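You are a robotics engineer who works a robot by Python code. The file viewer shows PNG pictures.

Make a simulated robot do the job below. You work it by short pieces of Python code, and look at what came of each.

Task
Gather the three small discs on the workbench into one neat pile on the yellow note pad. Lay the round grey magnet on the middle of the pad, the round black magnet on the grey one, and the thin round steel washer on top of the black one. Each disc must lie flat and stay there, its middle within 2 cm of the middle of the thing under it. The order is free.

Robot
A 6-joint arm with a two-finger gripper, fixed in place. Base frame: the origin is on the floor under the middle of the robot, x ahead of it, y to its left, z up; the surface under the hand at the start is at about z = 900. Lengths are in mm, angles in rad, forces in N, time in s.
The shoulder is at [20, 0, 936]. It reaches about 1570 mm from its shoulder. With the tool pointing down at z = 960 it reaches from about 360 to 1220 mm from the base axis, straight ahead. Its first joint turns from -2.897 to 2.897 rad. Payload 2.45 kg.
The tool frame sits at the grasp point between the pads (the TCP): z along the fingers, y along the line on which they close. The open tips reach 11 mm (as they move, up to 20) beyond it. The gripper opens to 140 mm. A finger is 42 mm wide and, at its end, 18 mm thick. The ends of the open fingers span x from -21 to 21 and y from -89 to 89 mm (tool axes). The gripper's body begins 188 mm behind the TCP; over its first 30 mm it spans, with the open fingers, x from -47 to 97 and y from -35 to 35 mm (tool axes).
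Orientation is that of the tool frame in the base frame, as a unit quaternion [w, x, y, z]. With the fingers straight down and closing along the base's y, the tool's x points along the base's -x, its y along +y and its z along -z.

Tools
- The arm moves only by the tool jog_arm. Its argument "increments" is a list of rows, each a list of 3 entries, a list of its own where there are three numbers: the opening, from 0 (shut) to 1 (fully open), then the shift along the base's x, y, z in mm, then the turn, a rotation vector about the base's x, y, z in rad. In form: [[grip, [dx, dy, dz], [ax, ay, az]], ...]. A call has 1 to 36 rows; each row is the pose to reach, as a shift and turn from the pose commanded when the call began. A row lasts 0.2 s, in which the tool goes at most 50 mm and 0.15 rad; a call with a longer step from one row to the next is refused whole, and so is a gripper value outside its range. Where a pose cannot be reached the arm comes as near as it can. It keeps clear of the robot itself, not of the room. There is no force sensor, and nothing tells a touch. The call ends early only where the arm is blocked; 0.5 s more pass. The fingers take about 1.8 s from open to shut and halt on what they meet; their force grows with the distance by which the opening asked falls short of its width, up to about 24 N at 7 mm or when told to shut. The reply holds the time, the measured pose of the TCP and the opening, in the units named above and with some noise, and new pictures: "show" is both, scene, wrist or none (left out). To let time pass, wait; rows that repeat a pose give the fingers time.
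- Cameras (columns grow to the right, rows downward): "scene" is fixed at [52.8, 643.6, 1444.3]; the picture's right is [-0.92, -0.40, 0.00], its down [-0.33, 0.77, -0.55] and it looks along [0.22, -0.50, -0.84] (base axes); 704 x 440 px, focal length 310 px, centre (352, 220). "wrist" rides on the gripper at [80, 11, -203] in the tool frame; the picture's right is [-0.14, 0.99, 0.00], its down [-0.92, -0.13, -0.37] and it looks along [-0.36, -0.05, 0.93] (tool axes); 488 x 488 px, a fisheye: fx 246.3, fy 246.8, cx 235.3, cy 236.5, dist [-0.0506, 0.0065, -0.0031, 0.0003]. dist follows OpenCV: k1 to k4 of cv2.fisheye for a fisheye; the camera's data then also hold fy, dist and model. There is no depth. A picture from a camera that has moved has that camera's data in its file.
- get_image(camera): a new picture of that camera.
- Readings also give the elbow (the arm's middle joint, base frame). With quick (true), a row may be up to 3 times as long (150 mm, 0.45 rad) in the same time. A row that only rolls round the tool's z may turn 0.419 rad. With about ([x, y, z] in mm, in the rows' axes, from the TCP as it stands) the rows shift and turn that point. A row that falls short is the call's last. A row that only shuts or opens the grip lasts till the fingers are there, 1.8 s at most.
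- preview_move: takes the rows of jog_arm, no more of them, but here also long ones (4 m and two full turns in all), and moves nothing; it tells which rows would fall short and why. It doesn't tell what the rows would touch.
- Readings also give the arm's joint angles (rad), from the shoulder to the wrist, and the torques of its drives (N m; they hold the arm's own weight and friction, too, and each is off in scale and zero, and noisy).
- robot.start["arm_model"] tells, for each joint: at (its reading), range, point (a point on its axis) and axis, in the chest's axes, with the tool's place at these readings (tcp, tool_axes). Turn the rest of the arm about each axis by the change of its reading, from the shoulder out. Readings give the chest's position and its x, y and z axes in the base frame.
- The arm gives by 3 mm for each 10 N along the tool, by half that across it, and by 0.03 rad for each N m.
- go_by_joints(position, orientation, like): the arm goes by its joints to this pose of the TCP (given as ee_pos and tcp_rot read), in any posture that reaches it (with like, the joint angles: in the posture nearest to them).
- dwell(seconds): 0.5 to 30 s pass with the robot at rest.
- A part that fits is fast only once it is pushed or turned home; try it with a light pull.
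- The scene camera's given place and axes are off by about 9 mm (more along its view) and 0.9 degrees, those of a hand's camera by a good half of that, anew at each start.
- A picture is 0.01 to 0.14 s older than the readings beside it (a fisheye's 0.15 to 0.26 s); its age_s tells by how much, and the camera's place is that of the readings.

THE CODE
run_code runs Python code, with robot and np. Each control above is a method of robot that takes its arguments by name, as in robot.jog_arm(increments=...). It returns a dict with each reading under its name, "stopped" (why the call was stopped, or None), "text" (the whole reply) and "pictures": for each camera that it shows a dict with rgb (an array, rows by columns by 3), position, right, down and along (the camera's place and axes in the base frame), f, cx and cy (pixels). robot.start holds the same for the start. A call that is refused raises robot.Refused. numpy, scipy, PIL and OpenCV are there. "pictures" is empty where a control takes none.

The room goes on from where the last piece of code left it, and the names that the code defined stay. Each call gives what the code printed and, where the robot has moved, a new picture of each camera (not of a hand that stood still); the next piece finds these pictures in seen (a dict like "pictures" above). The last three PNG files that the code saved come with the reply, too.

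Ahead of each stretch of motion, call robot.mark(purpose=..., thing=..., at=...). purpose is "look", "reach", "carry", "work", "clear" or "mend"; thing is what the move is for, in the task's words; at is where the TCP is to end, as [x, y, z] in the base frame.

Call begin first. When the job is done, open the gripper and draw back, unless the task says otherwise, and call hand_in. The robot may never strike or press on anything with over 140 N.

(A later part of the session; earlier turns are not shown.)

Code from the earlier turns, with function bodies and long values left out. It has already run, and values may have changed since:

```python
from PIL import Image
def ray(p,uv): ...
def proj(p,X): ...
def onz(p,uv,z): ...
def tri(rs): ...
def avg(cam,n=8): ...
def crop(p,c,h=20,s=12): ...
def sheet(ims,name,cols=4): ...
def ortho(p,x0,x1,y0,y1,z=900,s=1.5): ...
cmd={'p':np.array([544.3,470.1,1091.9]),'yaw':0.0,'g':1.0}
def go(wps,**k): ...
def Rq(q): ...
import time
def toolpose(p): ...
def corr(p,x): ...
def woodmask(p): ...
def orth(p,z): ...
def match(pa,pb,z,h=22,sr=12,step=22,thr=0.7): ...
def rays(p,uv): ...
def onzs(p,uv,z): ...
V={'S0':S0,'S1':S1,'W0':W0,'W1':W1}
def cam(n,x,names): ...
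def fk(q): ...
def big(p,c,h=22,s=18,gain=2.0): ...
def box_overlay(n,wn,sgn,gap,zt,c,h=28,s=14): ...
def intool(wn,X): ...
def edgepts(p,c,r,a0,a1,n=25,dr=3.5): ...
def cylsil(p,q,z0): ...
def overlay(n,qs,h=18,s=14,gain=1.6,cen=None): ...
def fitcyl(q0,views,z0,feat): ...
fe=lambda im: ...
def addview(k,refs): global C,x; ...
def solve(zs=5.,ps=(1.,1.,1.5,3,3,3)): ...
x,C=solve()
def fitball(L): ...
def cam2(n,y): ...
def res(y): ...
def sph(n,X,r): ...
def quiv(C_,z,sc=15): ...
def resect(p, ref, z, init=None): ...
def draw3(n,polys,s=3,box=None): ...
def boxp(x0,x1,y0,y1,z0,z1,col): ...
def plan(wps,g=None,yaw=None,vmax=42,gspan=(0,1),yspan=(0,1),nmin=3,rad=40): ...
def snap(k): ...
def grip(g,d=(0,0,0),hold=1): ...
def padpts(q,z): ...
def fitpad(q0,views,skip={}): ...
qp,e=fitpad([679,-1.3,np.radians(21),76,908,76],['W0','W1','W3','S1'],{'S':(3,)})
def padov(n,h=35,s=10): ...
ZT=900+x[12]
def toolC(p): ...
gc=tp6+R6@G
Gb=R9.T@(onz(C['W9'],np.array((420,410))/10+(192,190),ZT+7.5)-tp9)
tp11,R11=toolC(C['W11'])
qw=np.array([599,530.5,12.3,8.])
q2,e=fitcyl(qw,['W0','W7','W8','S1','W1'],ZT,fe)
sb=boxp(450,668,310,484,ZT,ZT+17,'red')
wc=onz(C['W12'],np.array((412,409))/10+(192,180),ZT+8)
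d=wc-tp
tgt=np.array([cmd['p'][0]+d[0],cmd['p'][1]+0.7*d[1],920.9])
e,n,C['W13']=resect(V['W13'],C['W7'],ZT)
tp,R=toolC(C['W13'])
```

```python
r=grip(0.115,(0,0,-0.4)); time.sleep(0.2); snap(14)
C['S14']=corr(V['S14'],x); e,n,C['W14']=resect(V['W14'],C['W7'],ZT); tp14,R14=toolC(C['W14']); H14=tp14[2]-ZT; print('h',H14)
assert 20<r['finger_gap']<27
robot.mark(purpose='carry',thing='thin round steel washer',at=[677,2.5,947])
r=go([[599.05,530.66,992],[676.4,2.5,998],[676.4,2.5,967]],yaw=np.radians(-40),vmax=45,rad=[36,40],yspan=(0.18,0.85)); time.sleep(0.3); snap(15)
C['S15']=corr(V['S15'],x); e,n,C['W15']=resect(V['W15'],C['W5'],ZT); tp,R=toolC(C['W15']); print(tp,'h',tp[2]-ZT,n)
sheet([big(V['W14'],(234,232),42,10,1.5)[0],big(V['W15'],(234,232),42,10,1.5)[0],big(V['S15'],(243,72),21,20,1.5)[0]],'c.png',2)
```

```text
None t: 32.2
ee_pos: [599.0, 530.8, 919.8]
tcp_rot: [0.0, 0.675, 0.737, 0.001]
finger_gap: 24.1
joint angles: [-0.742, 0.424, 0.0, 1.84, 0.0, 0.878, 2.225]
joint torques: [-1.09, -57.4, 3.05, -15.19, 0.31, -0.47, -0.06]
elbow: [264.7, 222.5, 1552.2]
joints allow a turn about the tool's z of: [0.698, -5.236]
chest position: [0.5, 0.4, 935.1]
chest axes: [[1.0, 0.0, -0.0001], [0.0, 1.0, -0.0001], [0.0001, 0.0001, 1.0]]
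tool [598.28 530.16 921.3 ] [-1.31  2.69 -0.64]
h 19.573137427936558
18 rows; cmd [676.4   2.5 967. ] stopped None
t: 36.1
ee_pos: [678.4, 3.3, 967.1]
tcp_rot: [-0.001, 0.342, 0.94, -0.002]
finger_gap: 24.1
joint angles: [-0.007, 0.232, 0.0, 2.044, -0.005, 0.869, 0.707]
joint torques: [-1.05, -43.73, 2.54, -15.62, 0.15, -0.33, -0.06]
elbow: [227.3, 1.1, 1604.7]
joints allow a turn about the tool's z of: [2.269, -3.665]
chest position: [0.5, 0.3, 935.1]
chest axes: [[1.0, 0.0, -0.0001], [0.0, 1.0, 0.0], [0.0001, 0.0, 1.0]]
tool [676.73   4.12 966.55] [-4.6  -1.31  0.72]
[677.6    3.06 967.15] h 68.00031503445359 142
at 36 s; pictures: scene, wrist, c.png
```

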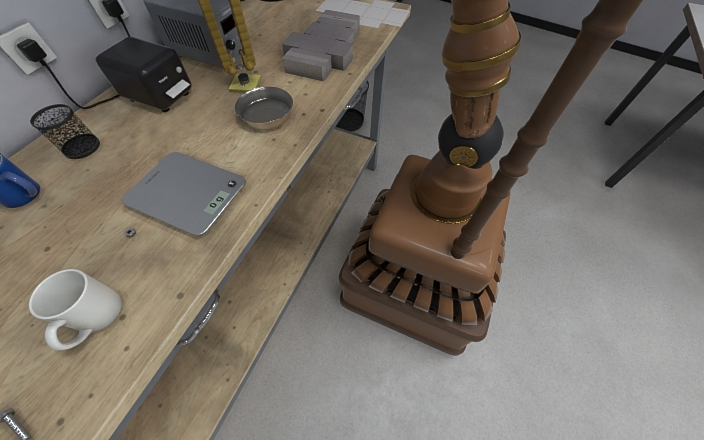

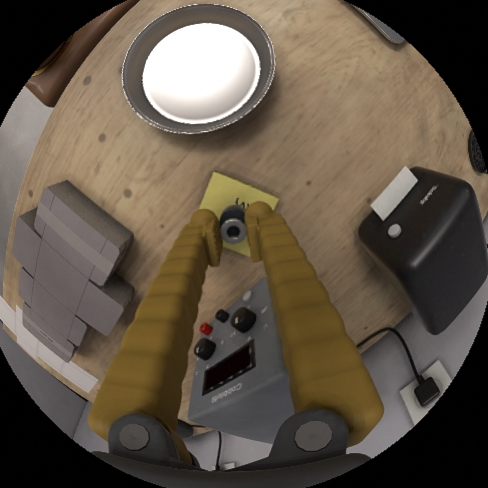

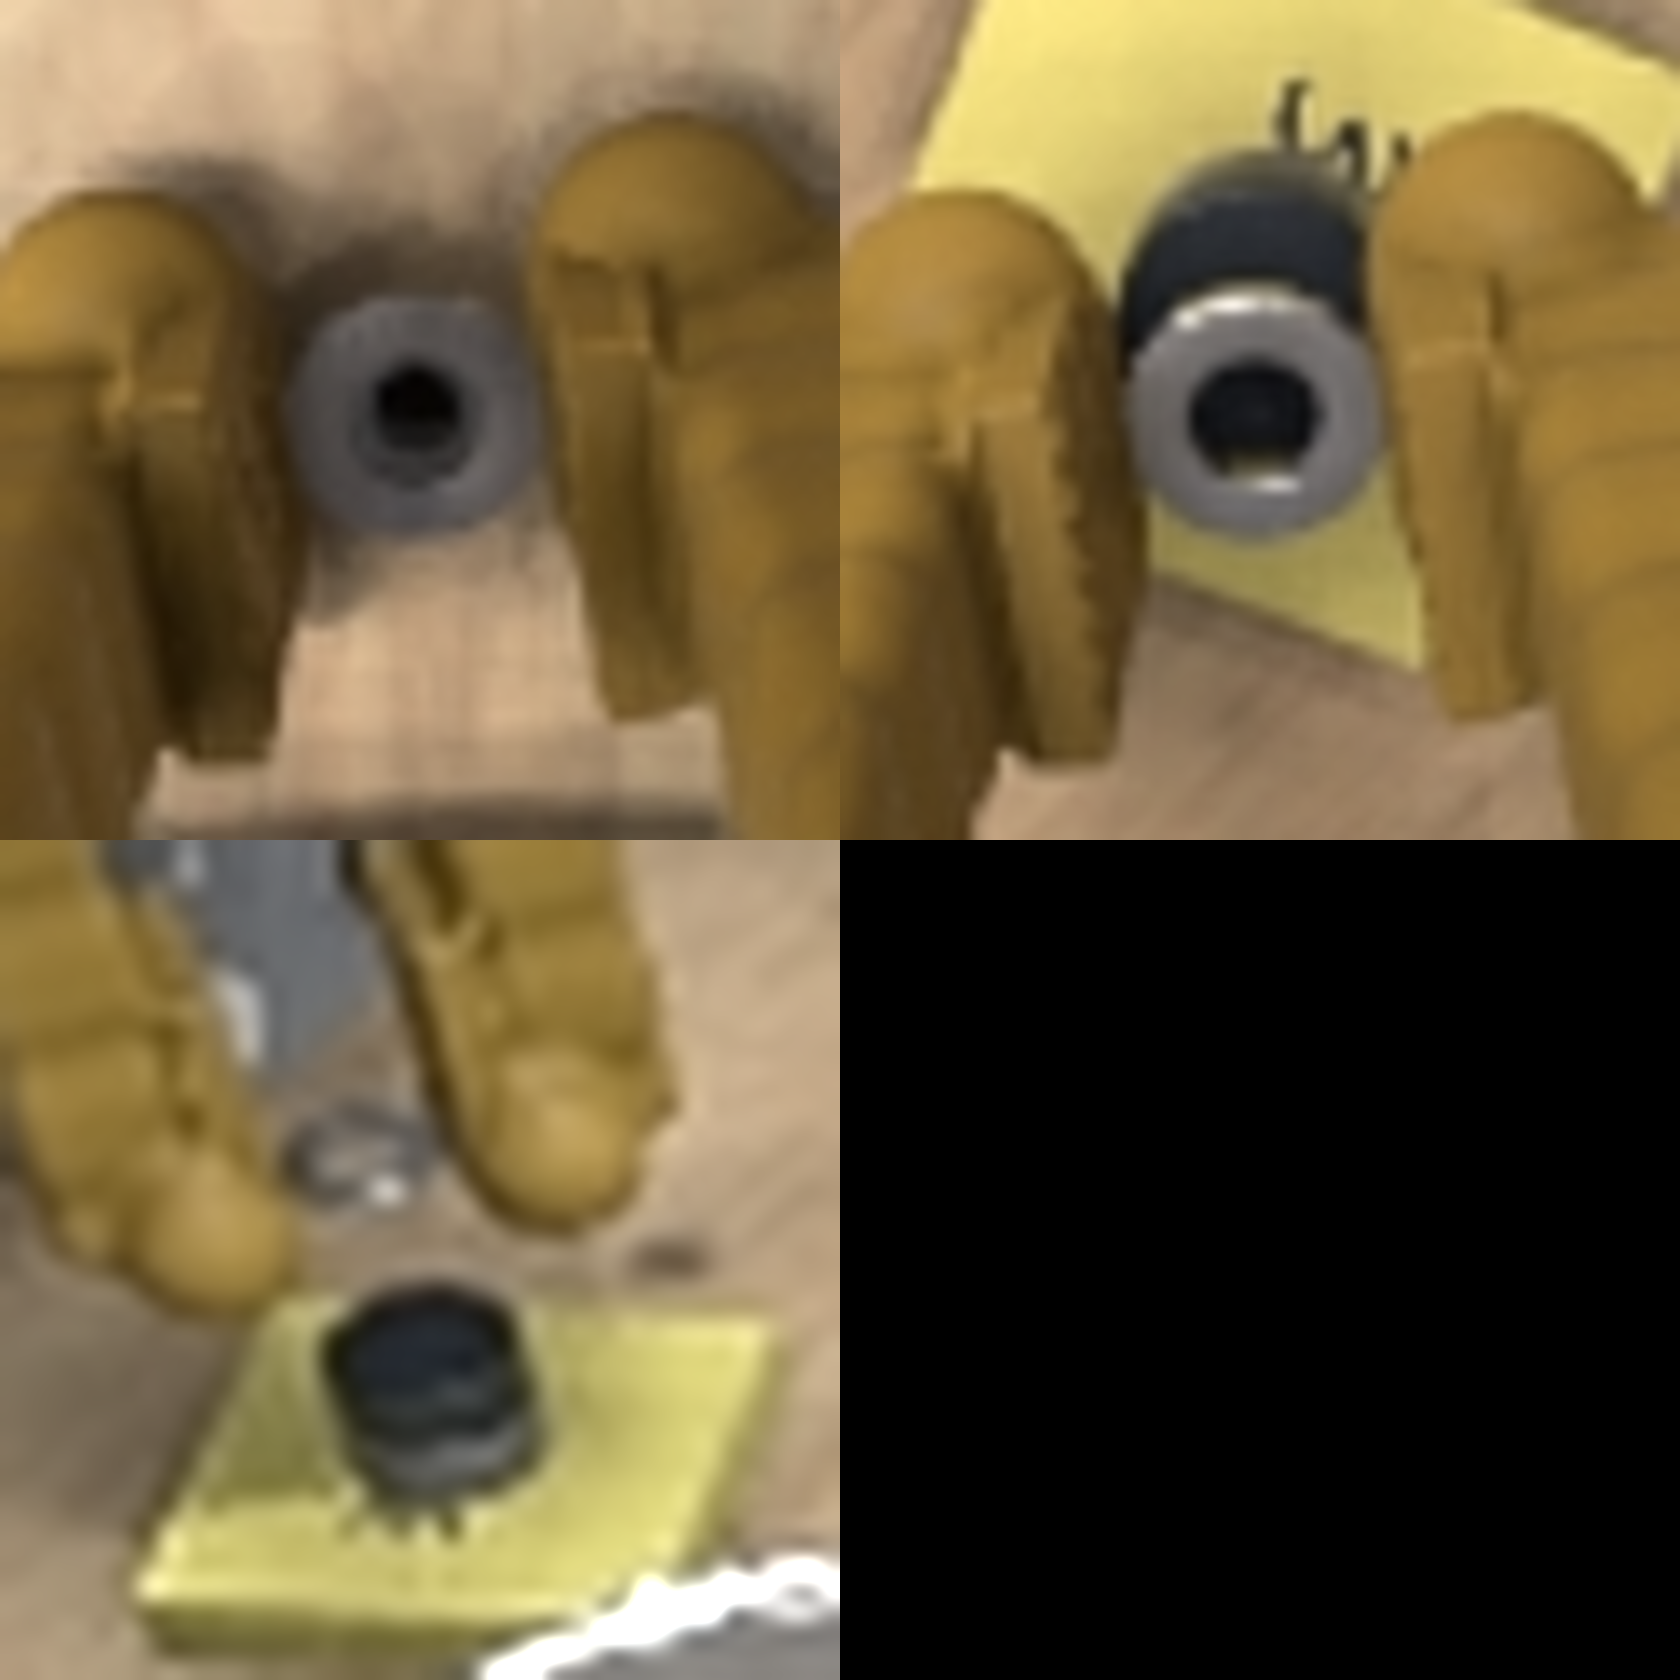

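```python
uW=np.array((1256-840,417))/10+(192,190); uS=np.array((358,1160-840))/20+(222,51)
Xw,e=tri([ray(C['W15'],uW),ray(C['S15'],uS)]); print('washer',Xw,e,'in tool',R.T@(Xw-tp))
bk=tp11+R11@Gb; print('black',bk)
qk=np.array([bk[0],bk[1],14.3,8.2]); qg=np.array([gc[0]+.3,gc[1]-.3,14.6,8.2])
qww=np.array([Xw[0],Xw[1],12,2.]); 
ims=[overlay('W15',[(qk,ZT+18.4),(qww,Xw[2]-1.5)],28,15,1.5),overlay('S15',[(qg,ZT+10.2),(qk,ZT+18.4),(qww,Xw[2]-1.5)],20,21,1.4)]
ims+=[big(V['S15'],(130,231),14,30,1.4)[0],big(V['S1'],(130,231),14,30,1.4)[0]]
sheet(ims,'c.png',2)
print('nut',onz(C['S15'],(131,232.5),ZT+6))
```

```text
washer [677.76   2.95 954.75] [np.float64(0.05525628888640351), np.float64(0.05525628888626896)] in tool [-0.22  0.12 12.41]
black [677.29   2.92 925.57]
nut [596.21 529.4  905.15]
at 36 s; pictures: c.png
```

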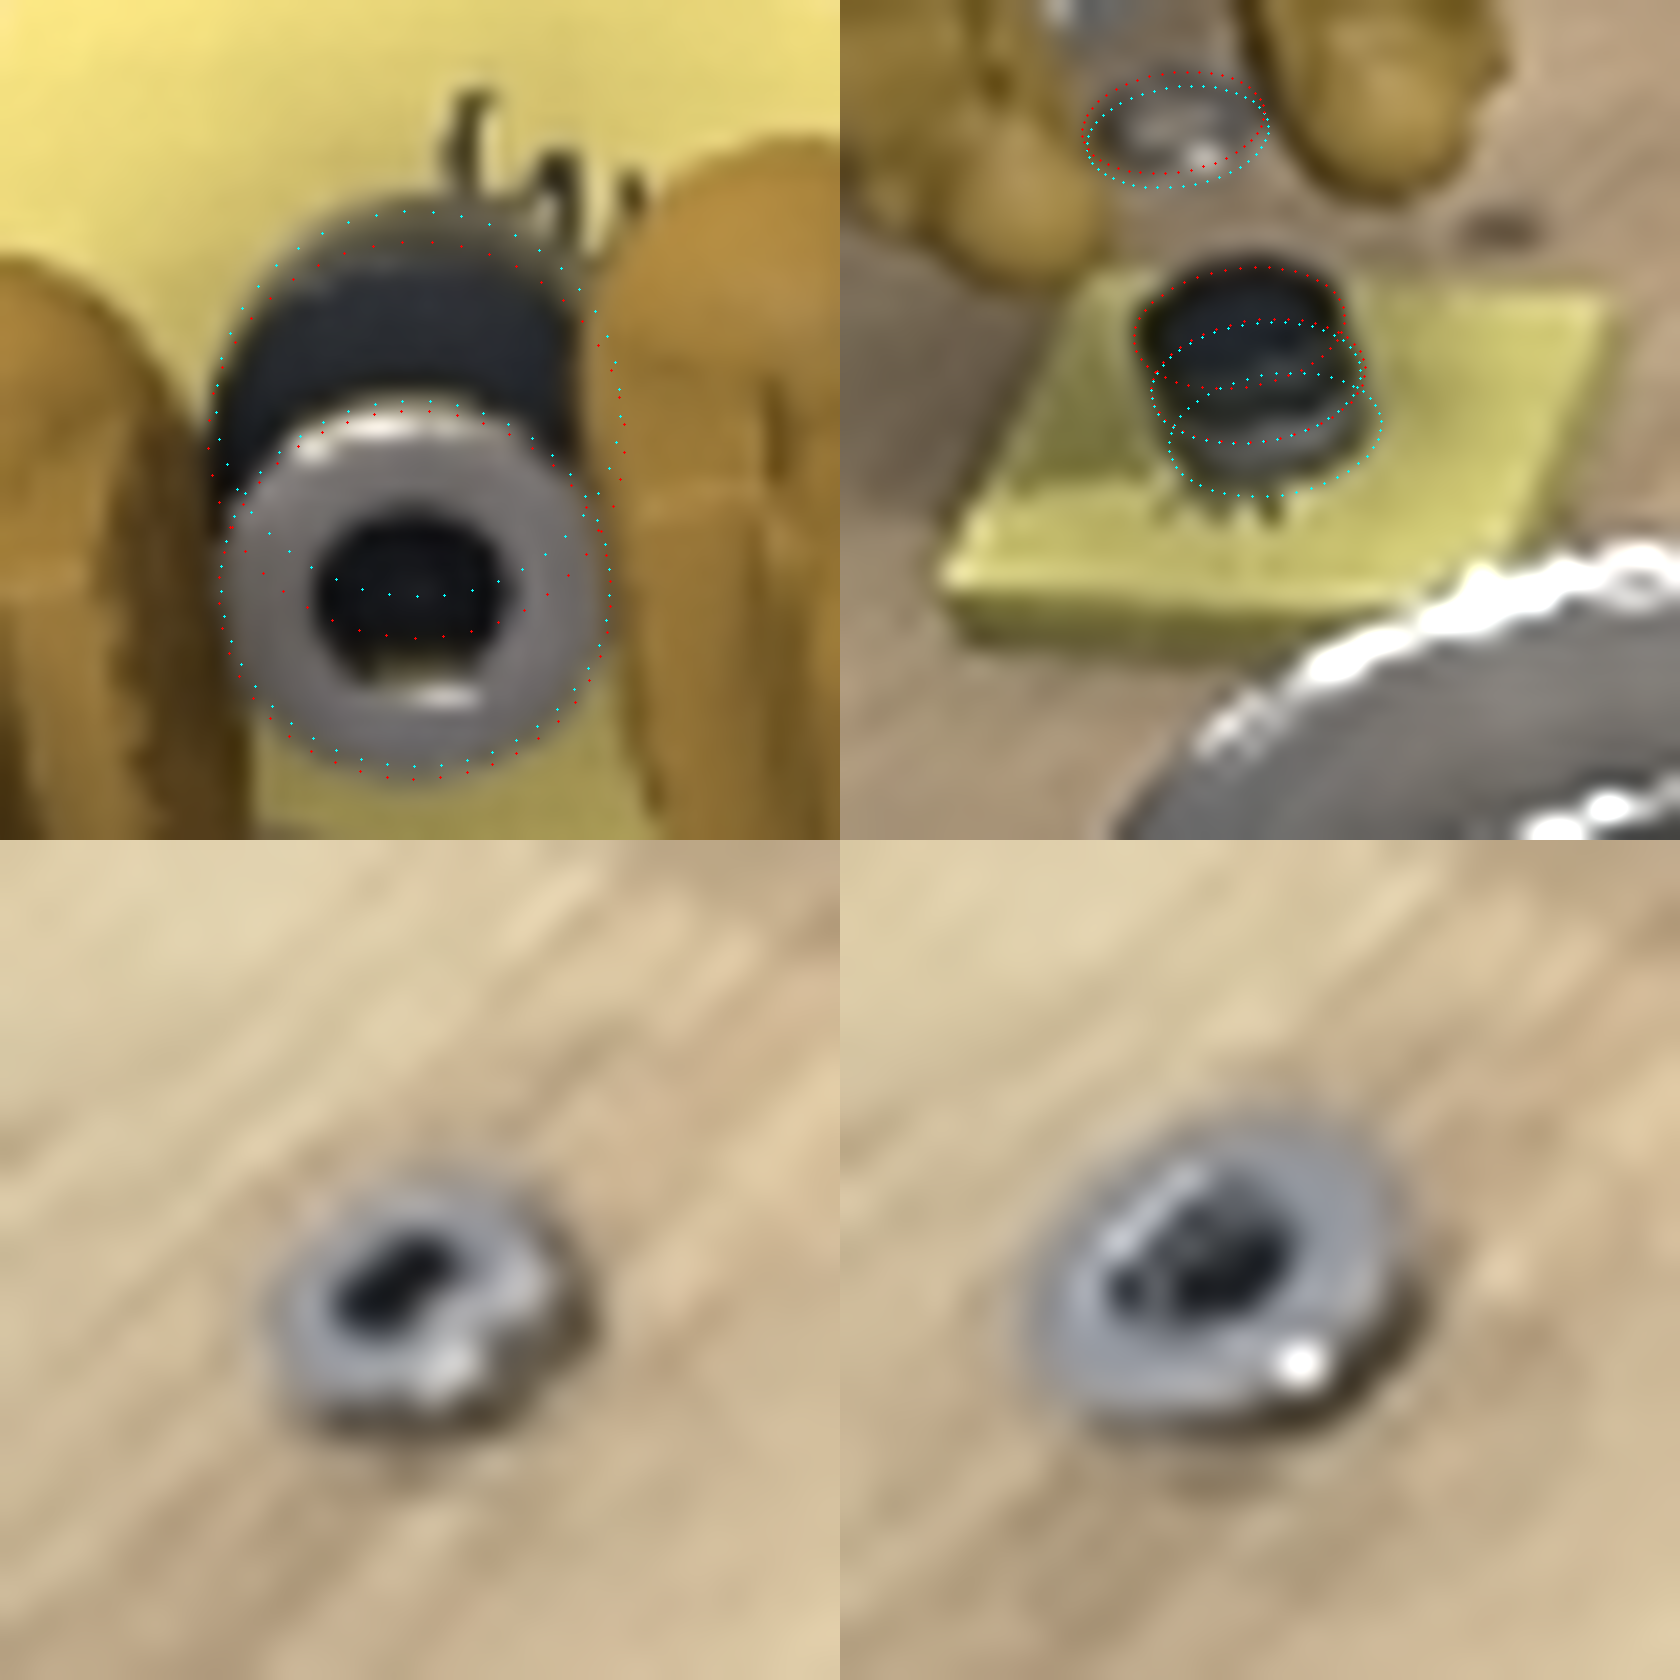

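```python
Gw=R.T@(Xw-tp)
tgt=np.array([cmd['p'][0]-0.5,cmd['p'][1]+0.1,947.6])
robot.mark(purpose='carry',thing='thin round steel washer',at=[float(t) for t in tgt])
r=go([tgt],vmax=8); time.sleep(0.3); snap(16)
C['S16']=corr(V['S16'],x); e,n,C['W16']=resect(V['W16'],C['W5'],ZT); tp,R=toolC(C['W16']); print(tp,'h',tp[2]-ZT,n,'washer',tp+R@Gw)
sheet([big(V['W16'],(234,232),42,10,1.5)[0],big(V['S16'],(243,76),21,20,1.5)[0]],'c.png',2)
```

```text
5 rows; cmd [675.9   2.6 947.6] stopped None
t: 37.4
ee_pos: [676.0, 3.6, 946.7]
tcp_rot: [0.0, 0.342, 0.94, 0.001]
finger_gap: 24.1
joint angles: [-0.003, 0.246, 0.0, 2.066, 0.0, 0.826, 0.702]
joint torques: [-1.34, -45.01, 3.06, -15.61, 0.05, -0.4, -0.05]
elbow: [239.8, 1.8, 1604.6]
joints allow a turn about the tool's z of: [2.269, -3.665]
chest position: [0.5, 0.3, 935.1]
chest axes: [[1.0, 0.0, -0.0001], [0.0, 1.0, 0.0], [0.0001, 0.0, 1.0]]
tool [676.48   3.27 947.59] [ 2.99 -1.34  1.73]
[676.32   2.34 945.76] h 46.606693326028335 146 washer [676.57   2.29 933.35]
at 37 s; pictures: scene, wrist, c.png
```

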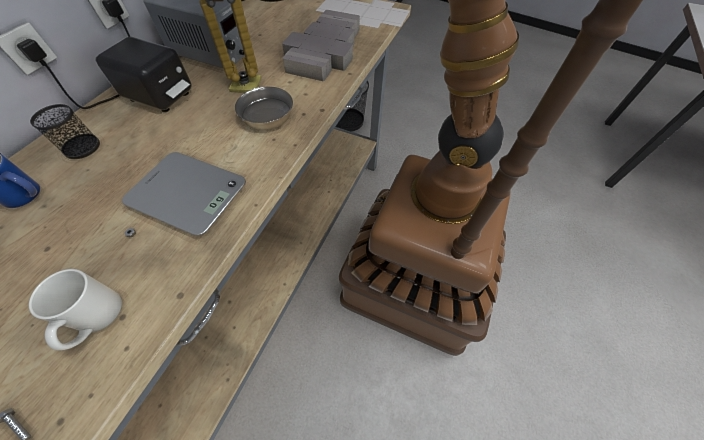

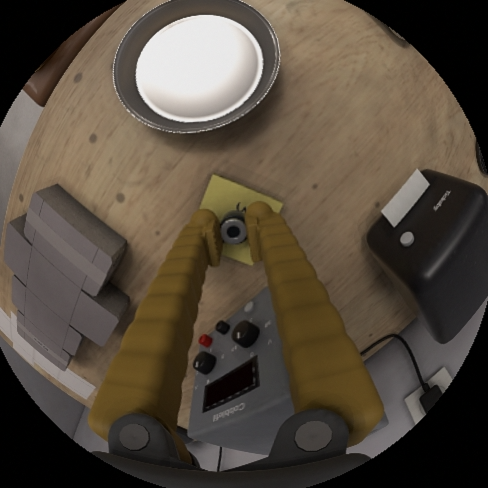

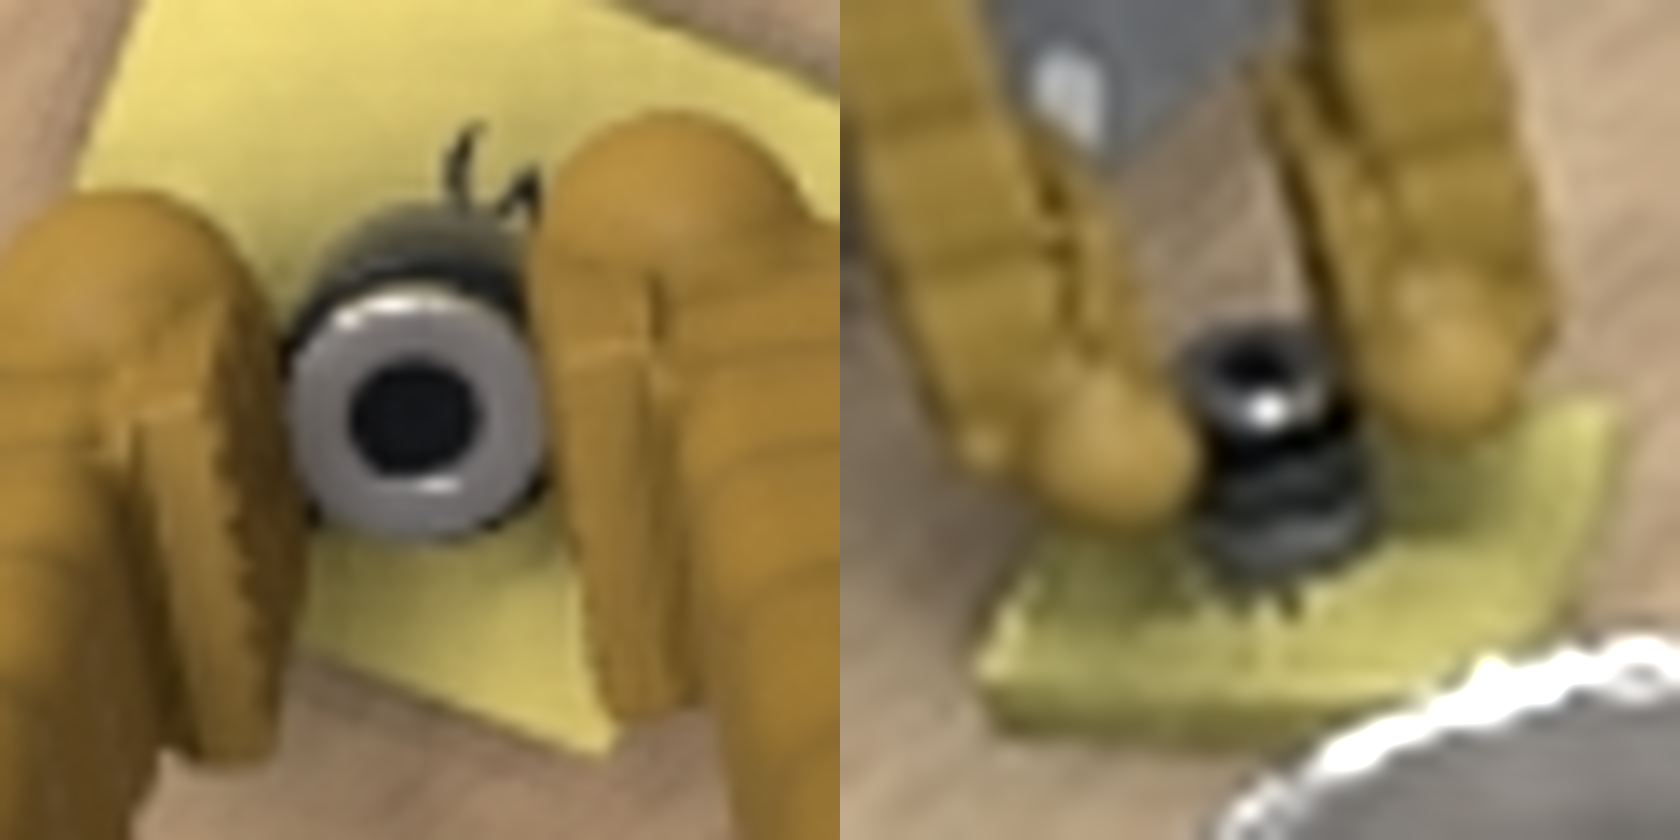

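```python
robot.mark(purpose='clear',thing='thin round steel washer',at=[676,2.6,947.6])
r=grip(0.225); time.sleep(0.5); snap(17)
C['S17']=corr(V['S17'],x); e,n,C['W17']=resect(V['W17'],C['W5'],ZT); tp,R=toolC(C['W17']); print(tp,'h',tp[2]-ZT,n)
sheet([big(V['W17'],(234,232),42,10,1.5)[0],big(V['S17'],(243,76),21,20,1.5)[0]],'c.png',2)
```

```text
None t: 38.4
ee_pos: [676.1, 3.6, 946.4]
tcp_rot: [0.0, 0.342, 0.94, 0.001]
finger_gap: 31.8
joint angles: [-0.003, 0.248, 0.0, 2.066, 0.0, 0.824, 0.702]
joint torques: [-1.39, -44.61, 3.53, -15.08, 0.06, -0.42, -0.01]
elbow: [239.8, 1.8, 1604.6]
joints allow a turn about the tool's z of: [2.269, -3.665]
chest position: [0.5, 0.3, 935.1]
chest axes: [[1.0, 0.0, -0.0001], [0.0, 1.0, 0.0], [0.0001, 0.0, 1.0]]
tool [676.58   3.27 947.16] [ 2.92 -1.27  1.84]
[676.37   2.34 945.06] h 45.90930752742065 144
at 38 s; pictures: scene, wrist, c.png
```

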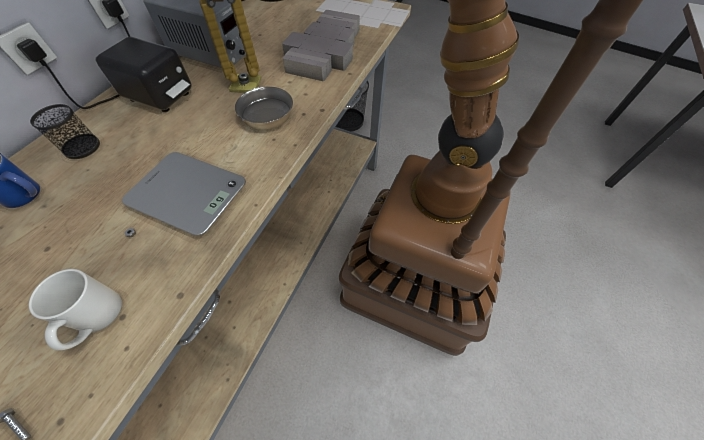

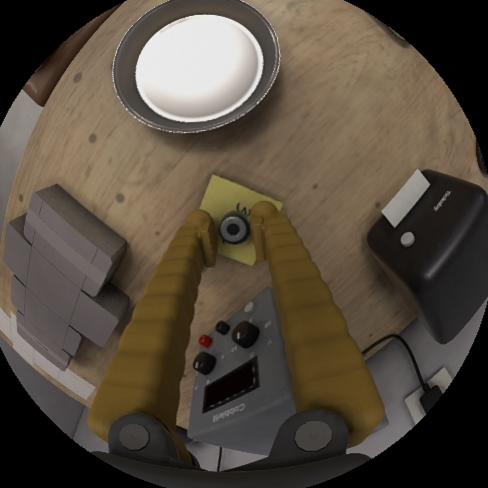

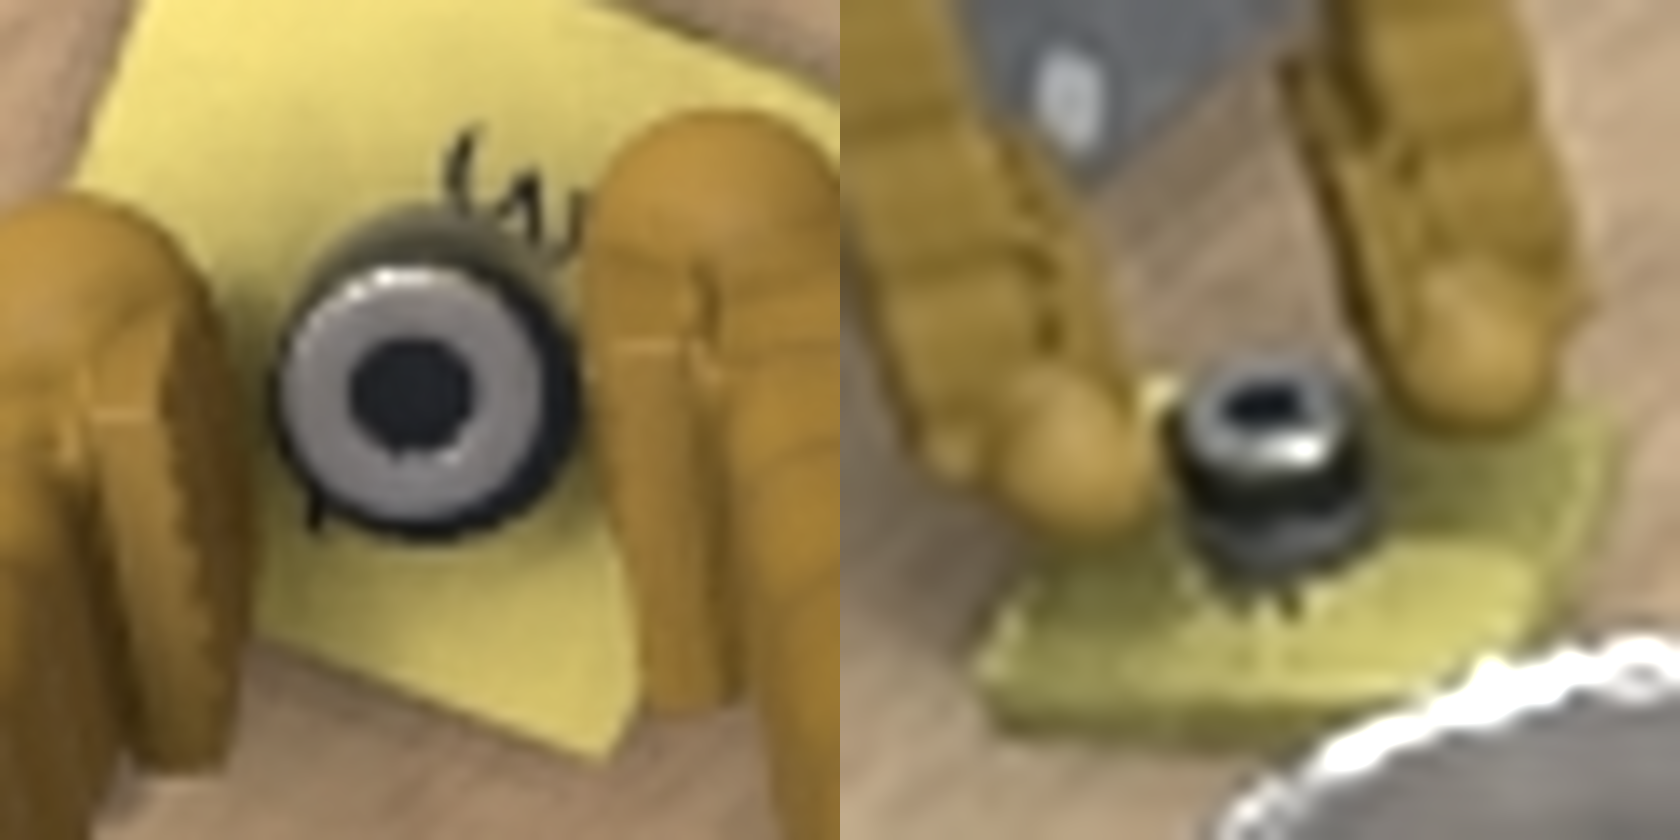

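```python
robot.mark(purpose='clear',thing='thin round steel washer',at=[650,10,1080])
r=go([[675.9,2.6,1020],[650,10,1080]],g=1.0,vmax=28,rad=30); time.sleep(0.5); snap(18)
C['S18']=corr(V['S18'],x); e,n,C['W18']=resect(V['W18'],C['W5'],ZT); print(e,n)
qp2,e=fitpad(qp,['W18','S18'],{'S':(1,3)}); print('pad',qp2,e,'before',qp)
ww=onz(C['W17'],np.array((412,394))/10+(192,190),ZT+29); kk=onz(C['W17'],np.array((427,392))/10+(192,190),ZT+26)
print('washer',ww,'black',kk,'grey',gc)
c=proj(C['W18'],[676.5,2.5,915])
sheet([big(V['W18'],c,35,12,1.4)[0],big(V['S18'],(244,80),21,20,1.4)[0]],'c.png',2)
a=V['S0']['rgb']/V['S0']['rgb'][300:,500:].mean();b=V['S18']['rgb']/V['S18']['rgb'][300:,500:].mean()
Image.fromarray(np.clip(np.abs(a-b)*300,0,255).astype(np.uint8)).resize((1408,880)).save('d.png')
```

```text
9 rows; cmd [ 650.   10. 1080.] stopped None
t: 40.4
ee_pos: [650.8, 9.1, 1079.0]
tcp_rot: [0.003, 0.34, 0.94, 0.0]
finger_gap: 140.0
joint angles: [-0.014, 0.112, 0.0, 1.969, -0.002, 1.056, 0.712]
joint torques: [-0.44, -36.48, 3.22, -17.7, 0.16, -0.24, -0.08]
elbow: [144.1, 1.5, 1625.7]
joints allow a turn about the tool's z of: [2.269, -3.665]
chest position: [0.5, 0.3, 935.1]
chest axes: [[1.0, 0.0, -0.0001], [0.0, 1.0, 0.0], [0.0001, 0.0, 1.0]]
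tool [ 650.05    9.21 1080.57] [ 0.81 -2.25  1.92]
[ 1.77 -0.71 -4.03  0.99  0.76  1.68] 121
pad [676.08   2.6    0.34  76.02 908.75  75.94] 0.555899321401886 before [676.42   1.02   0.34  75.99 908.42  76.4 ]
washer [675.88   2.41 928.15] black [677.51   2.69 925.15] grey [676.97   2.7  917.94]
at 40 s; pictures: scene, wrist, c.png, d.png
```

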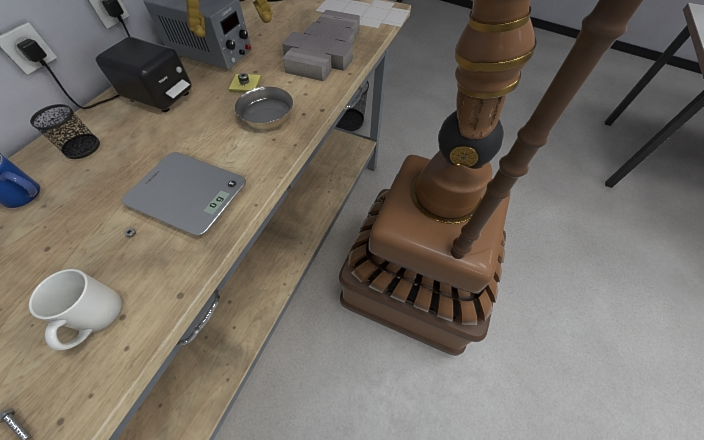

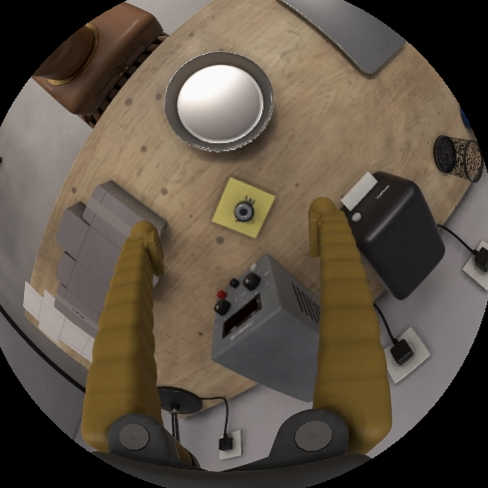

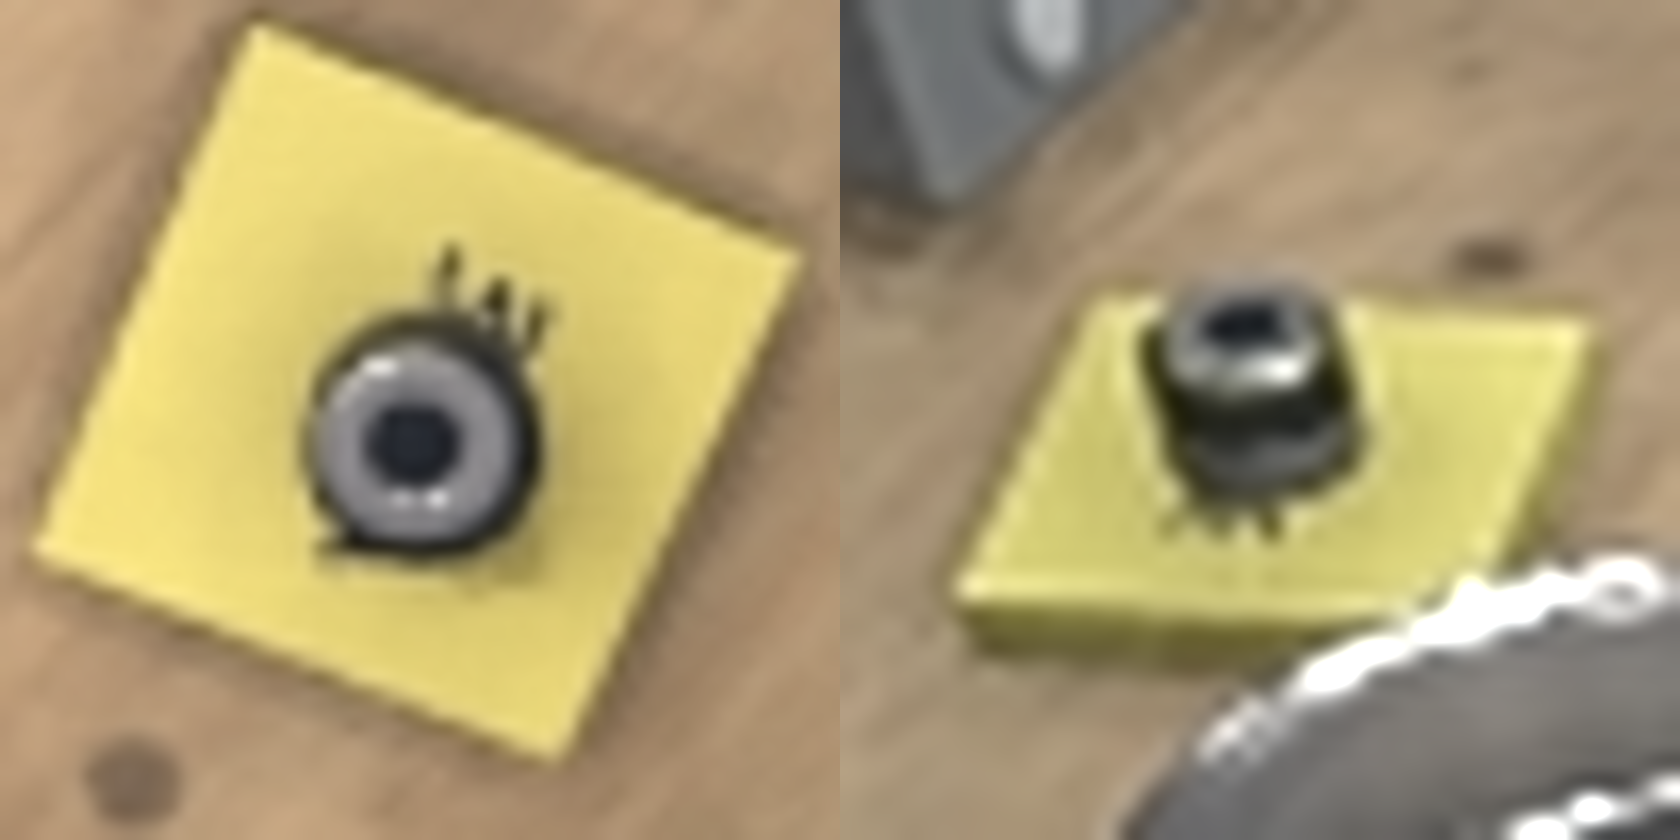

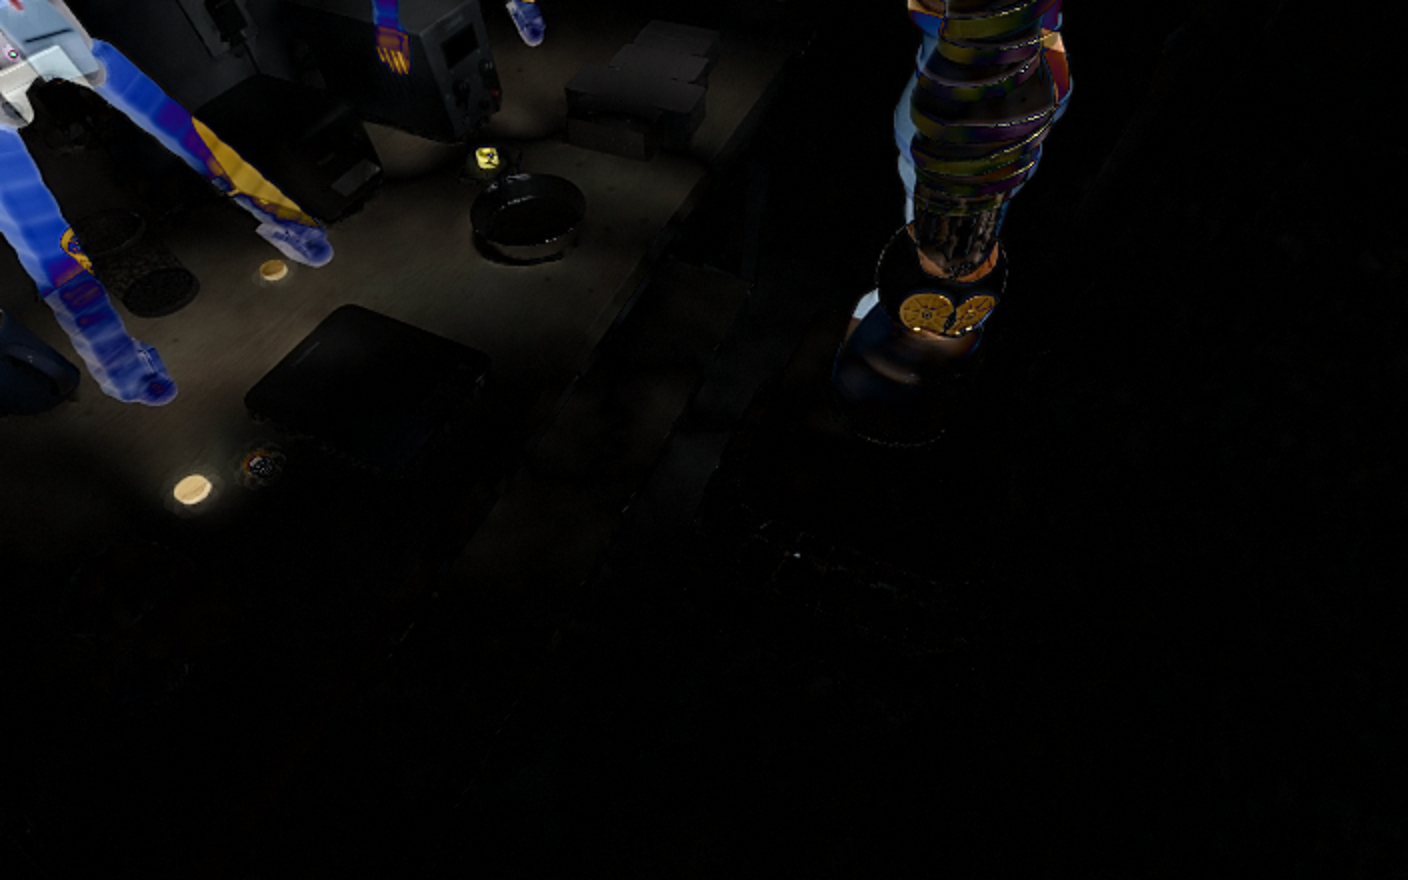

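Request:
hand_in()

```text
Handed in.
```

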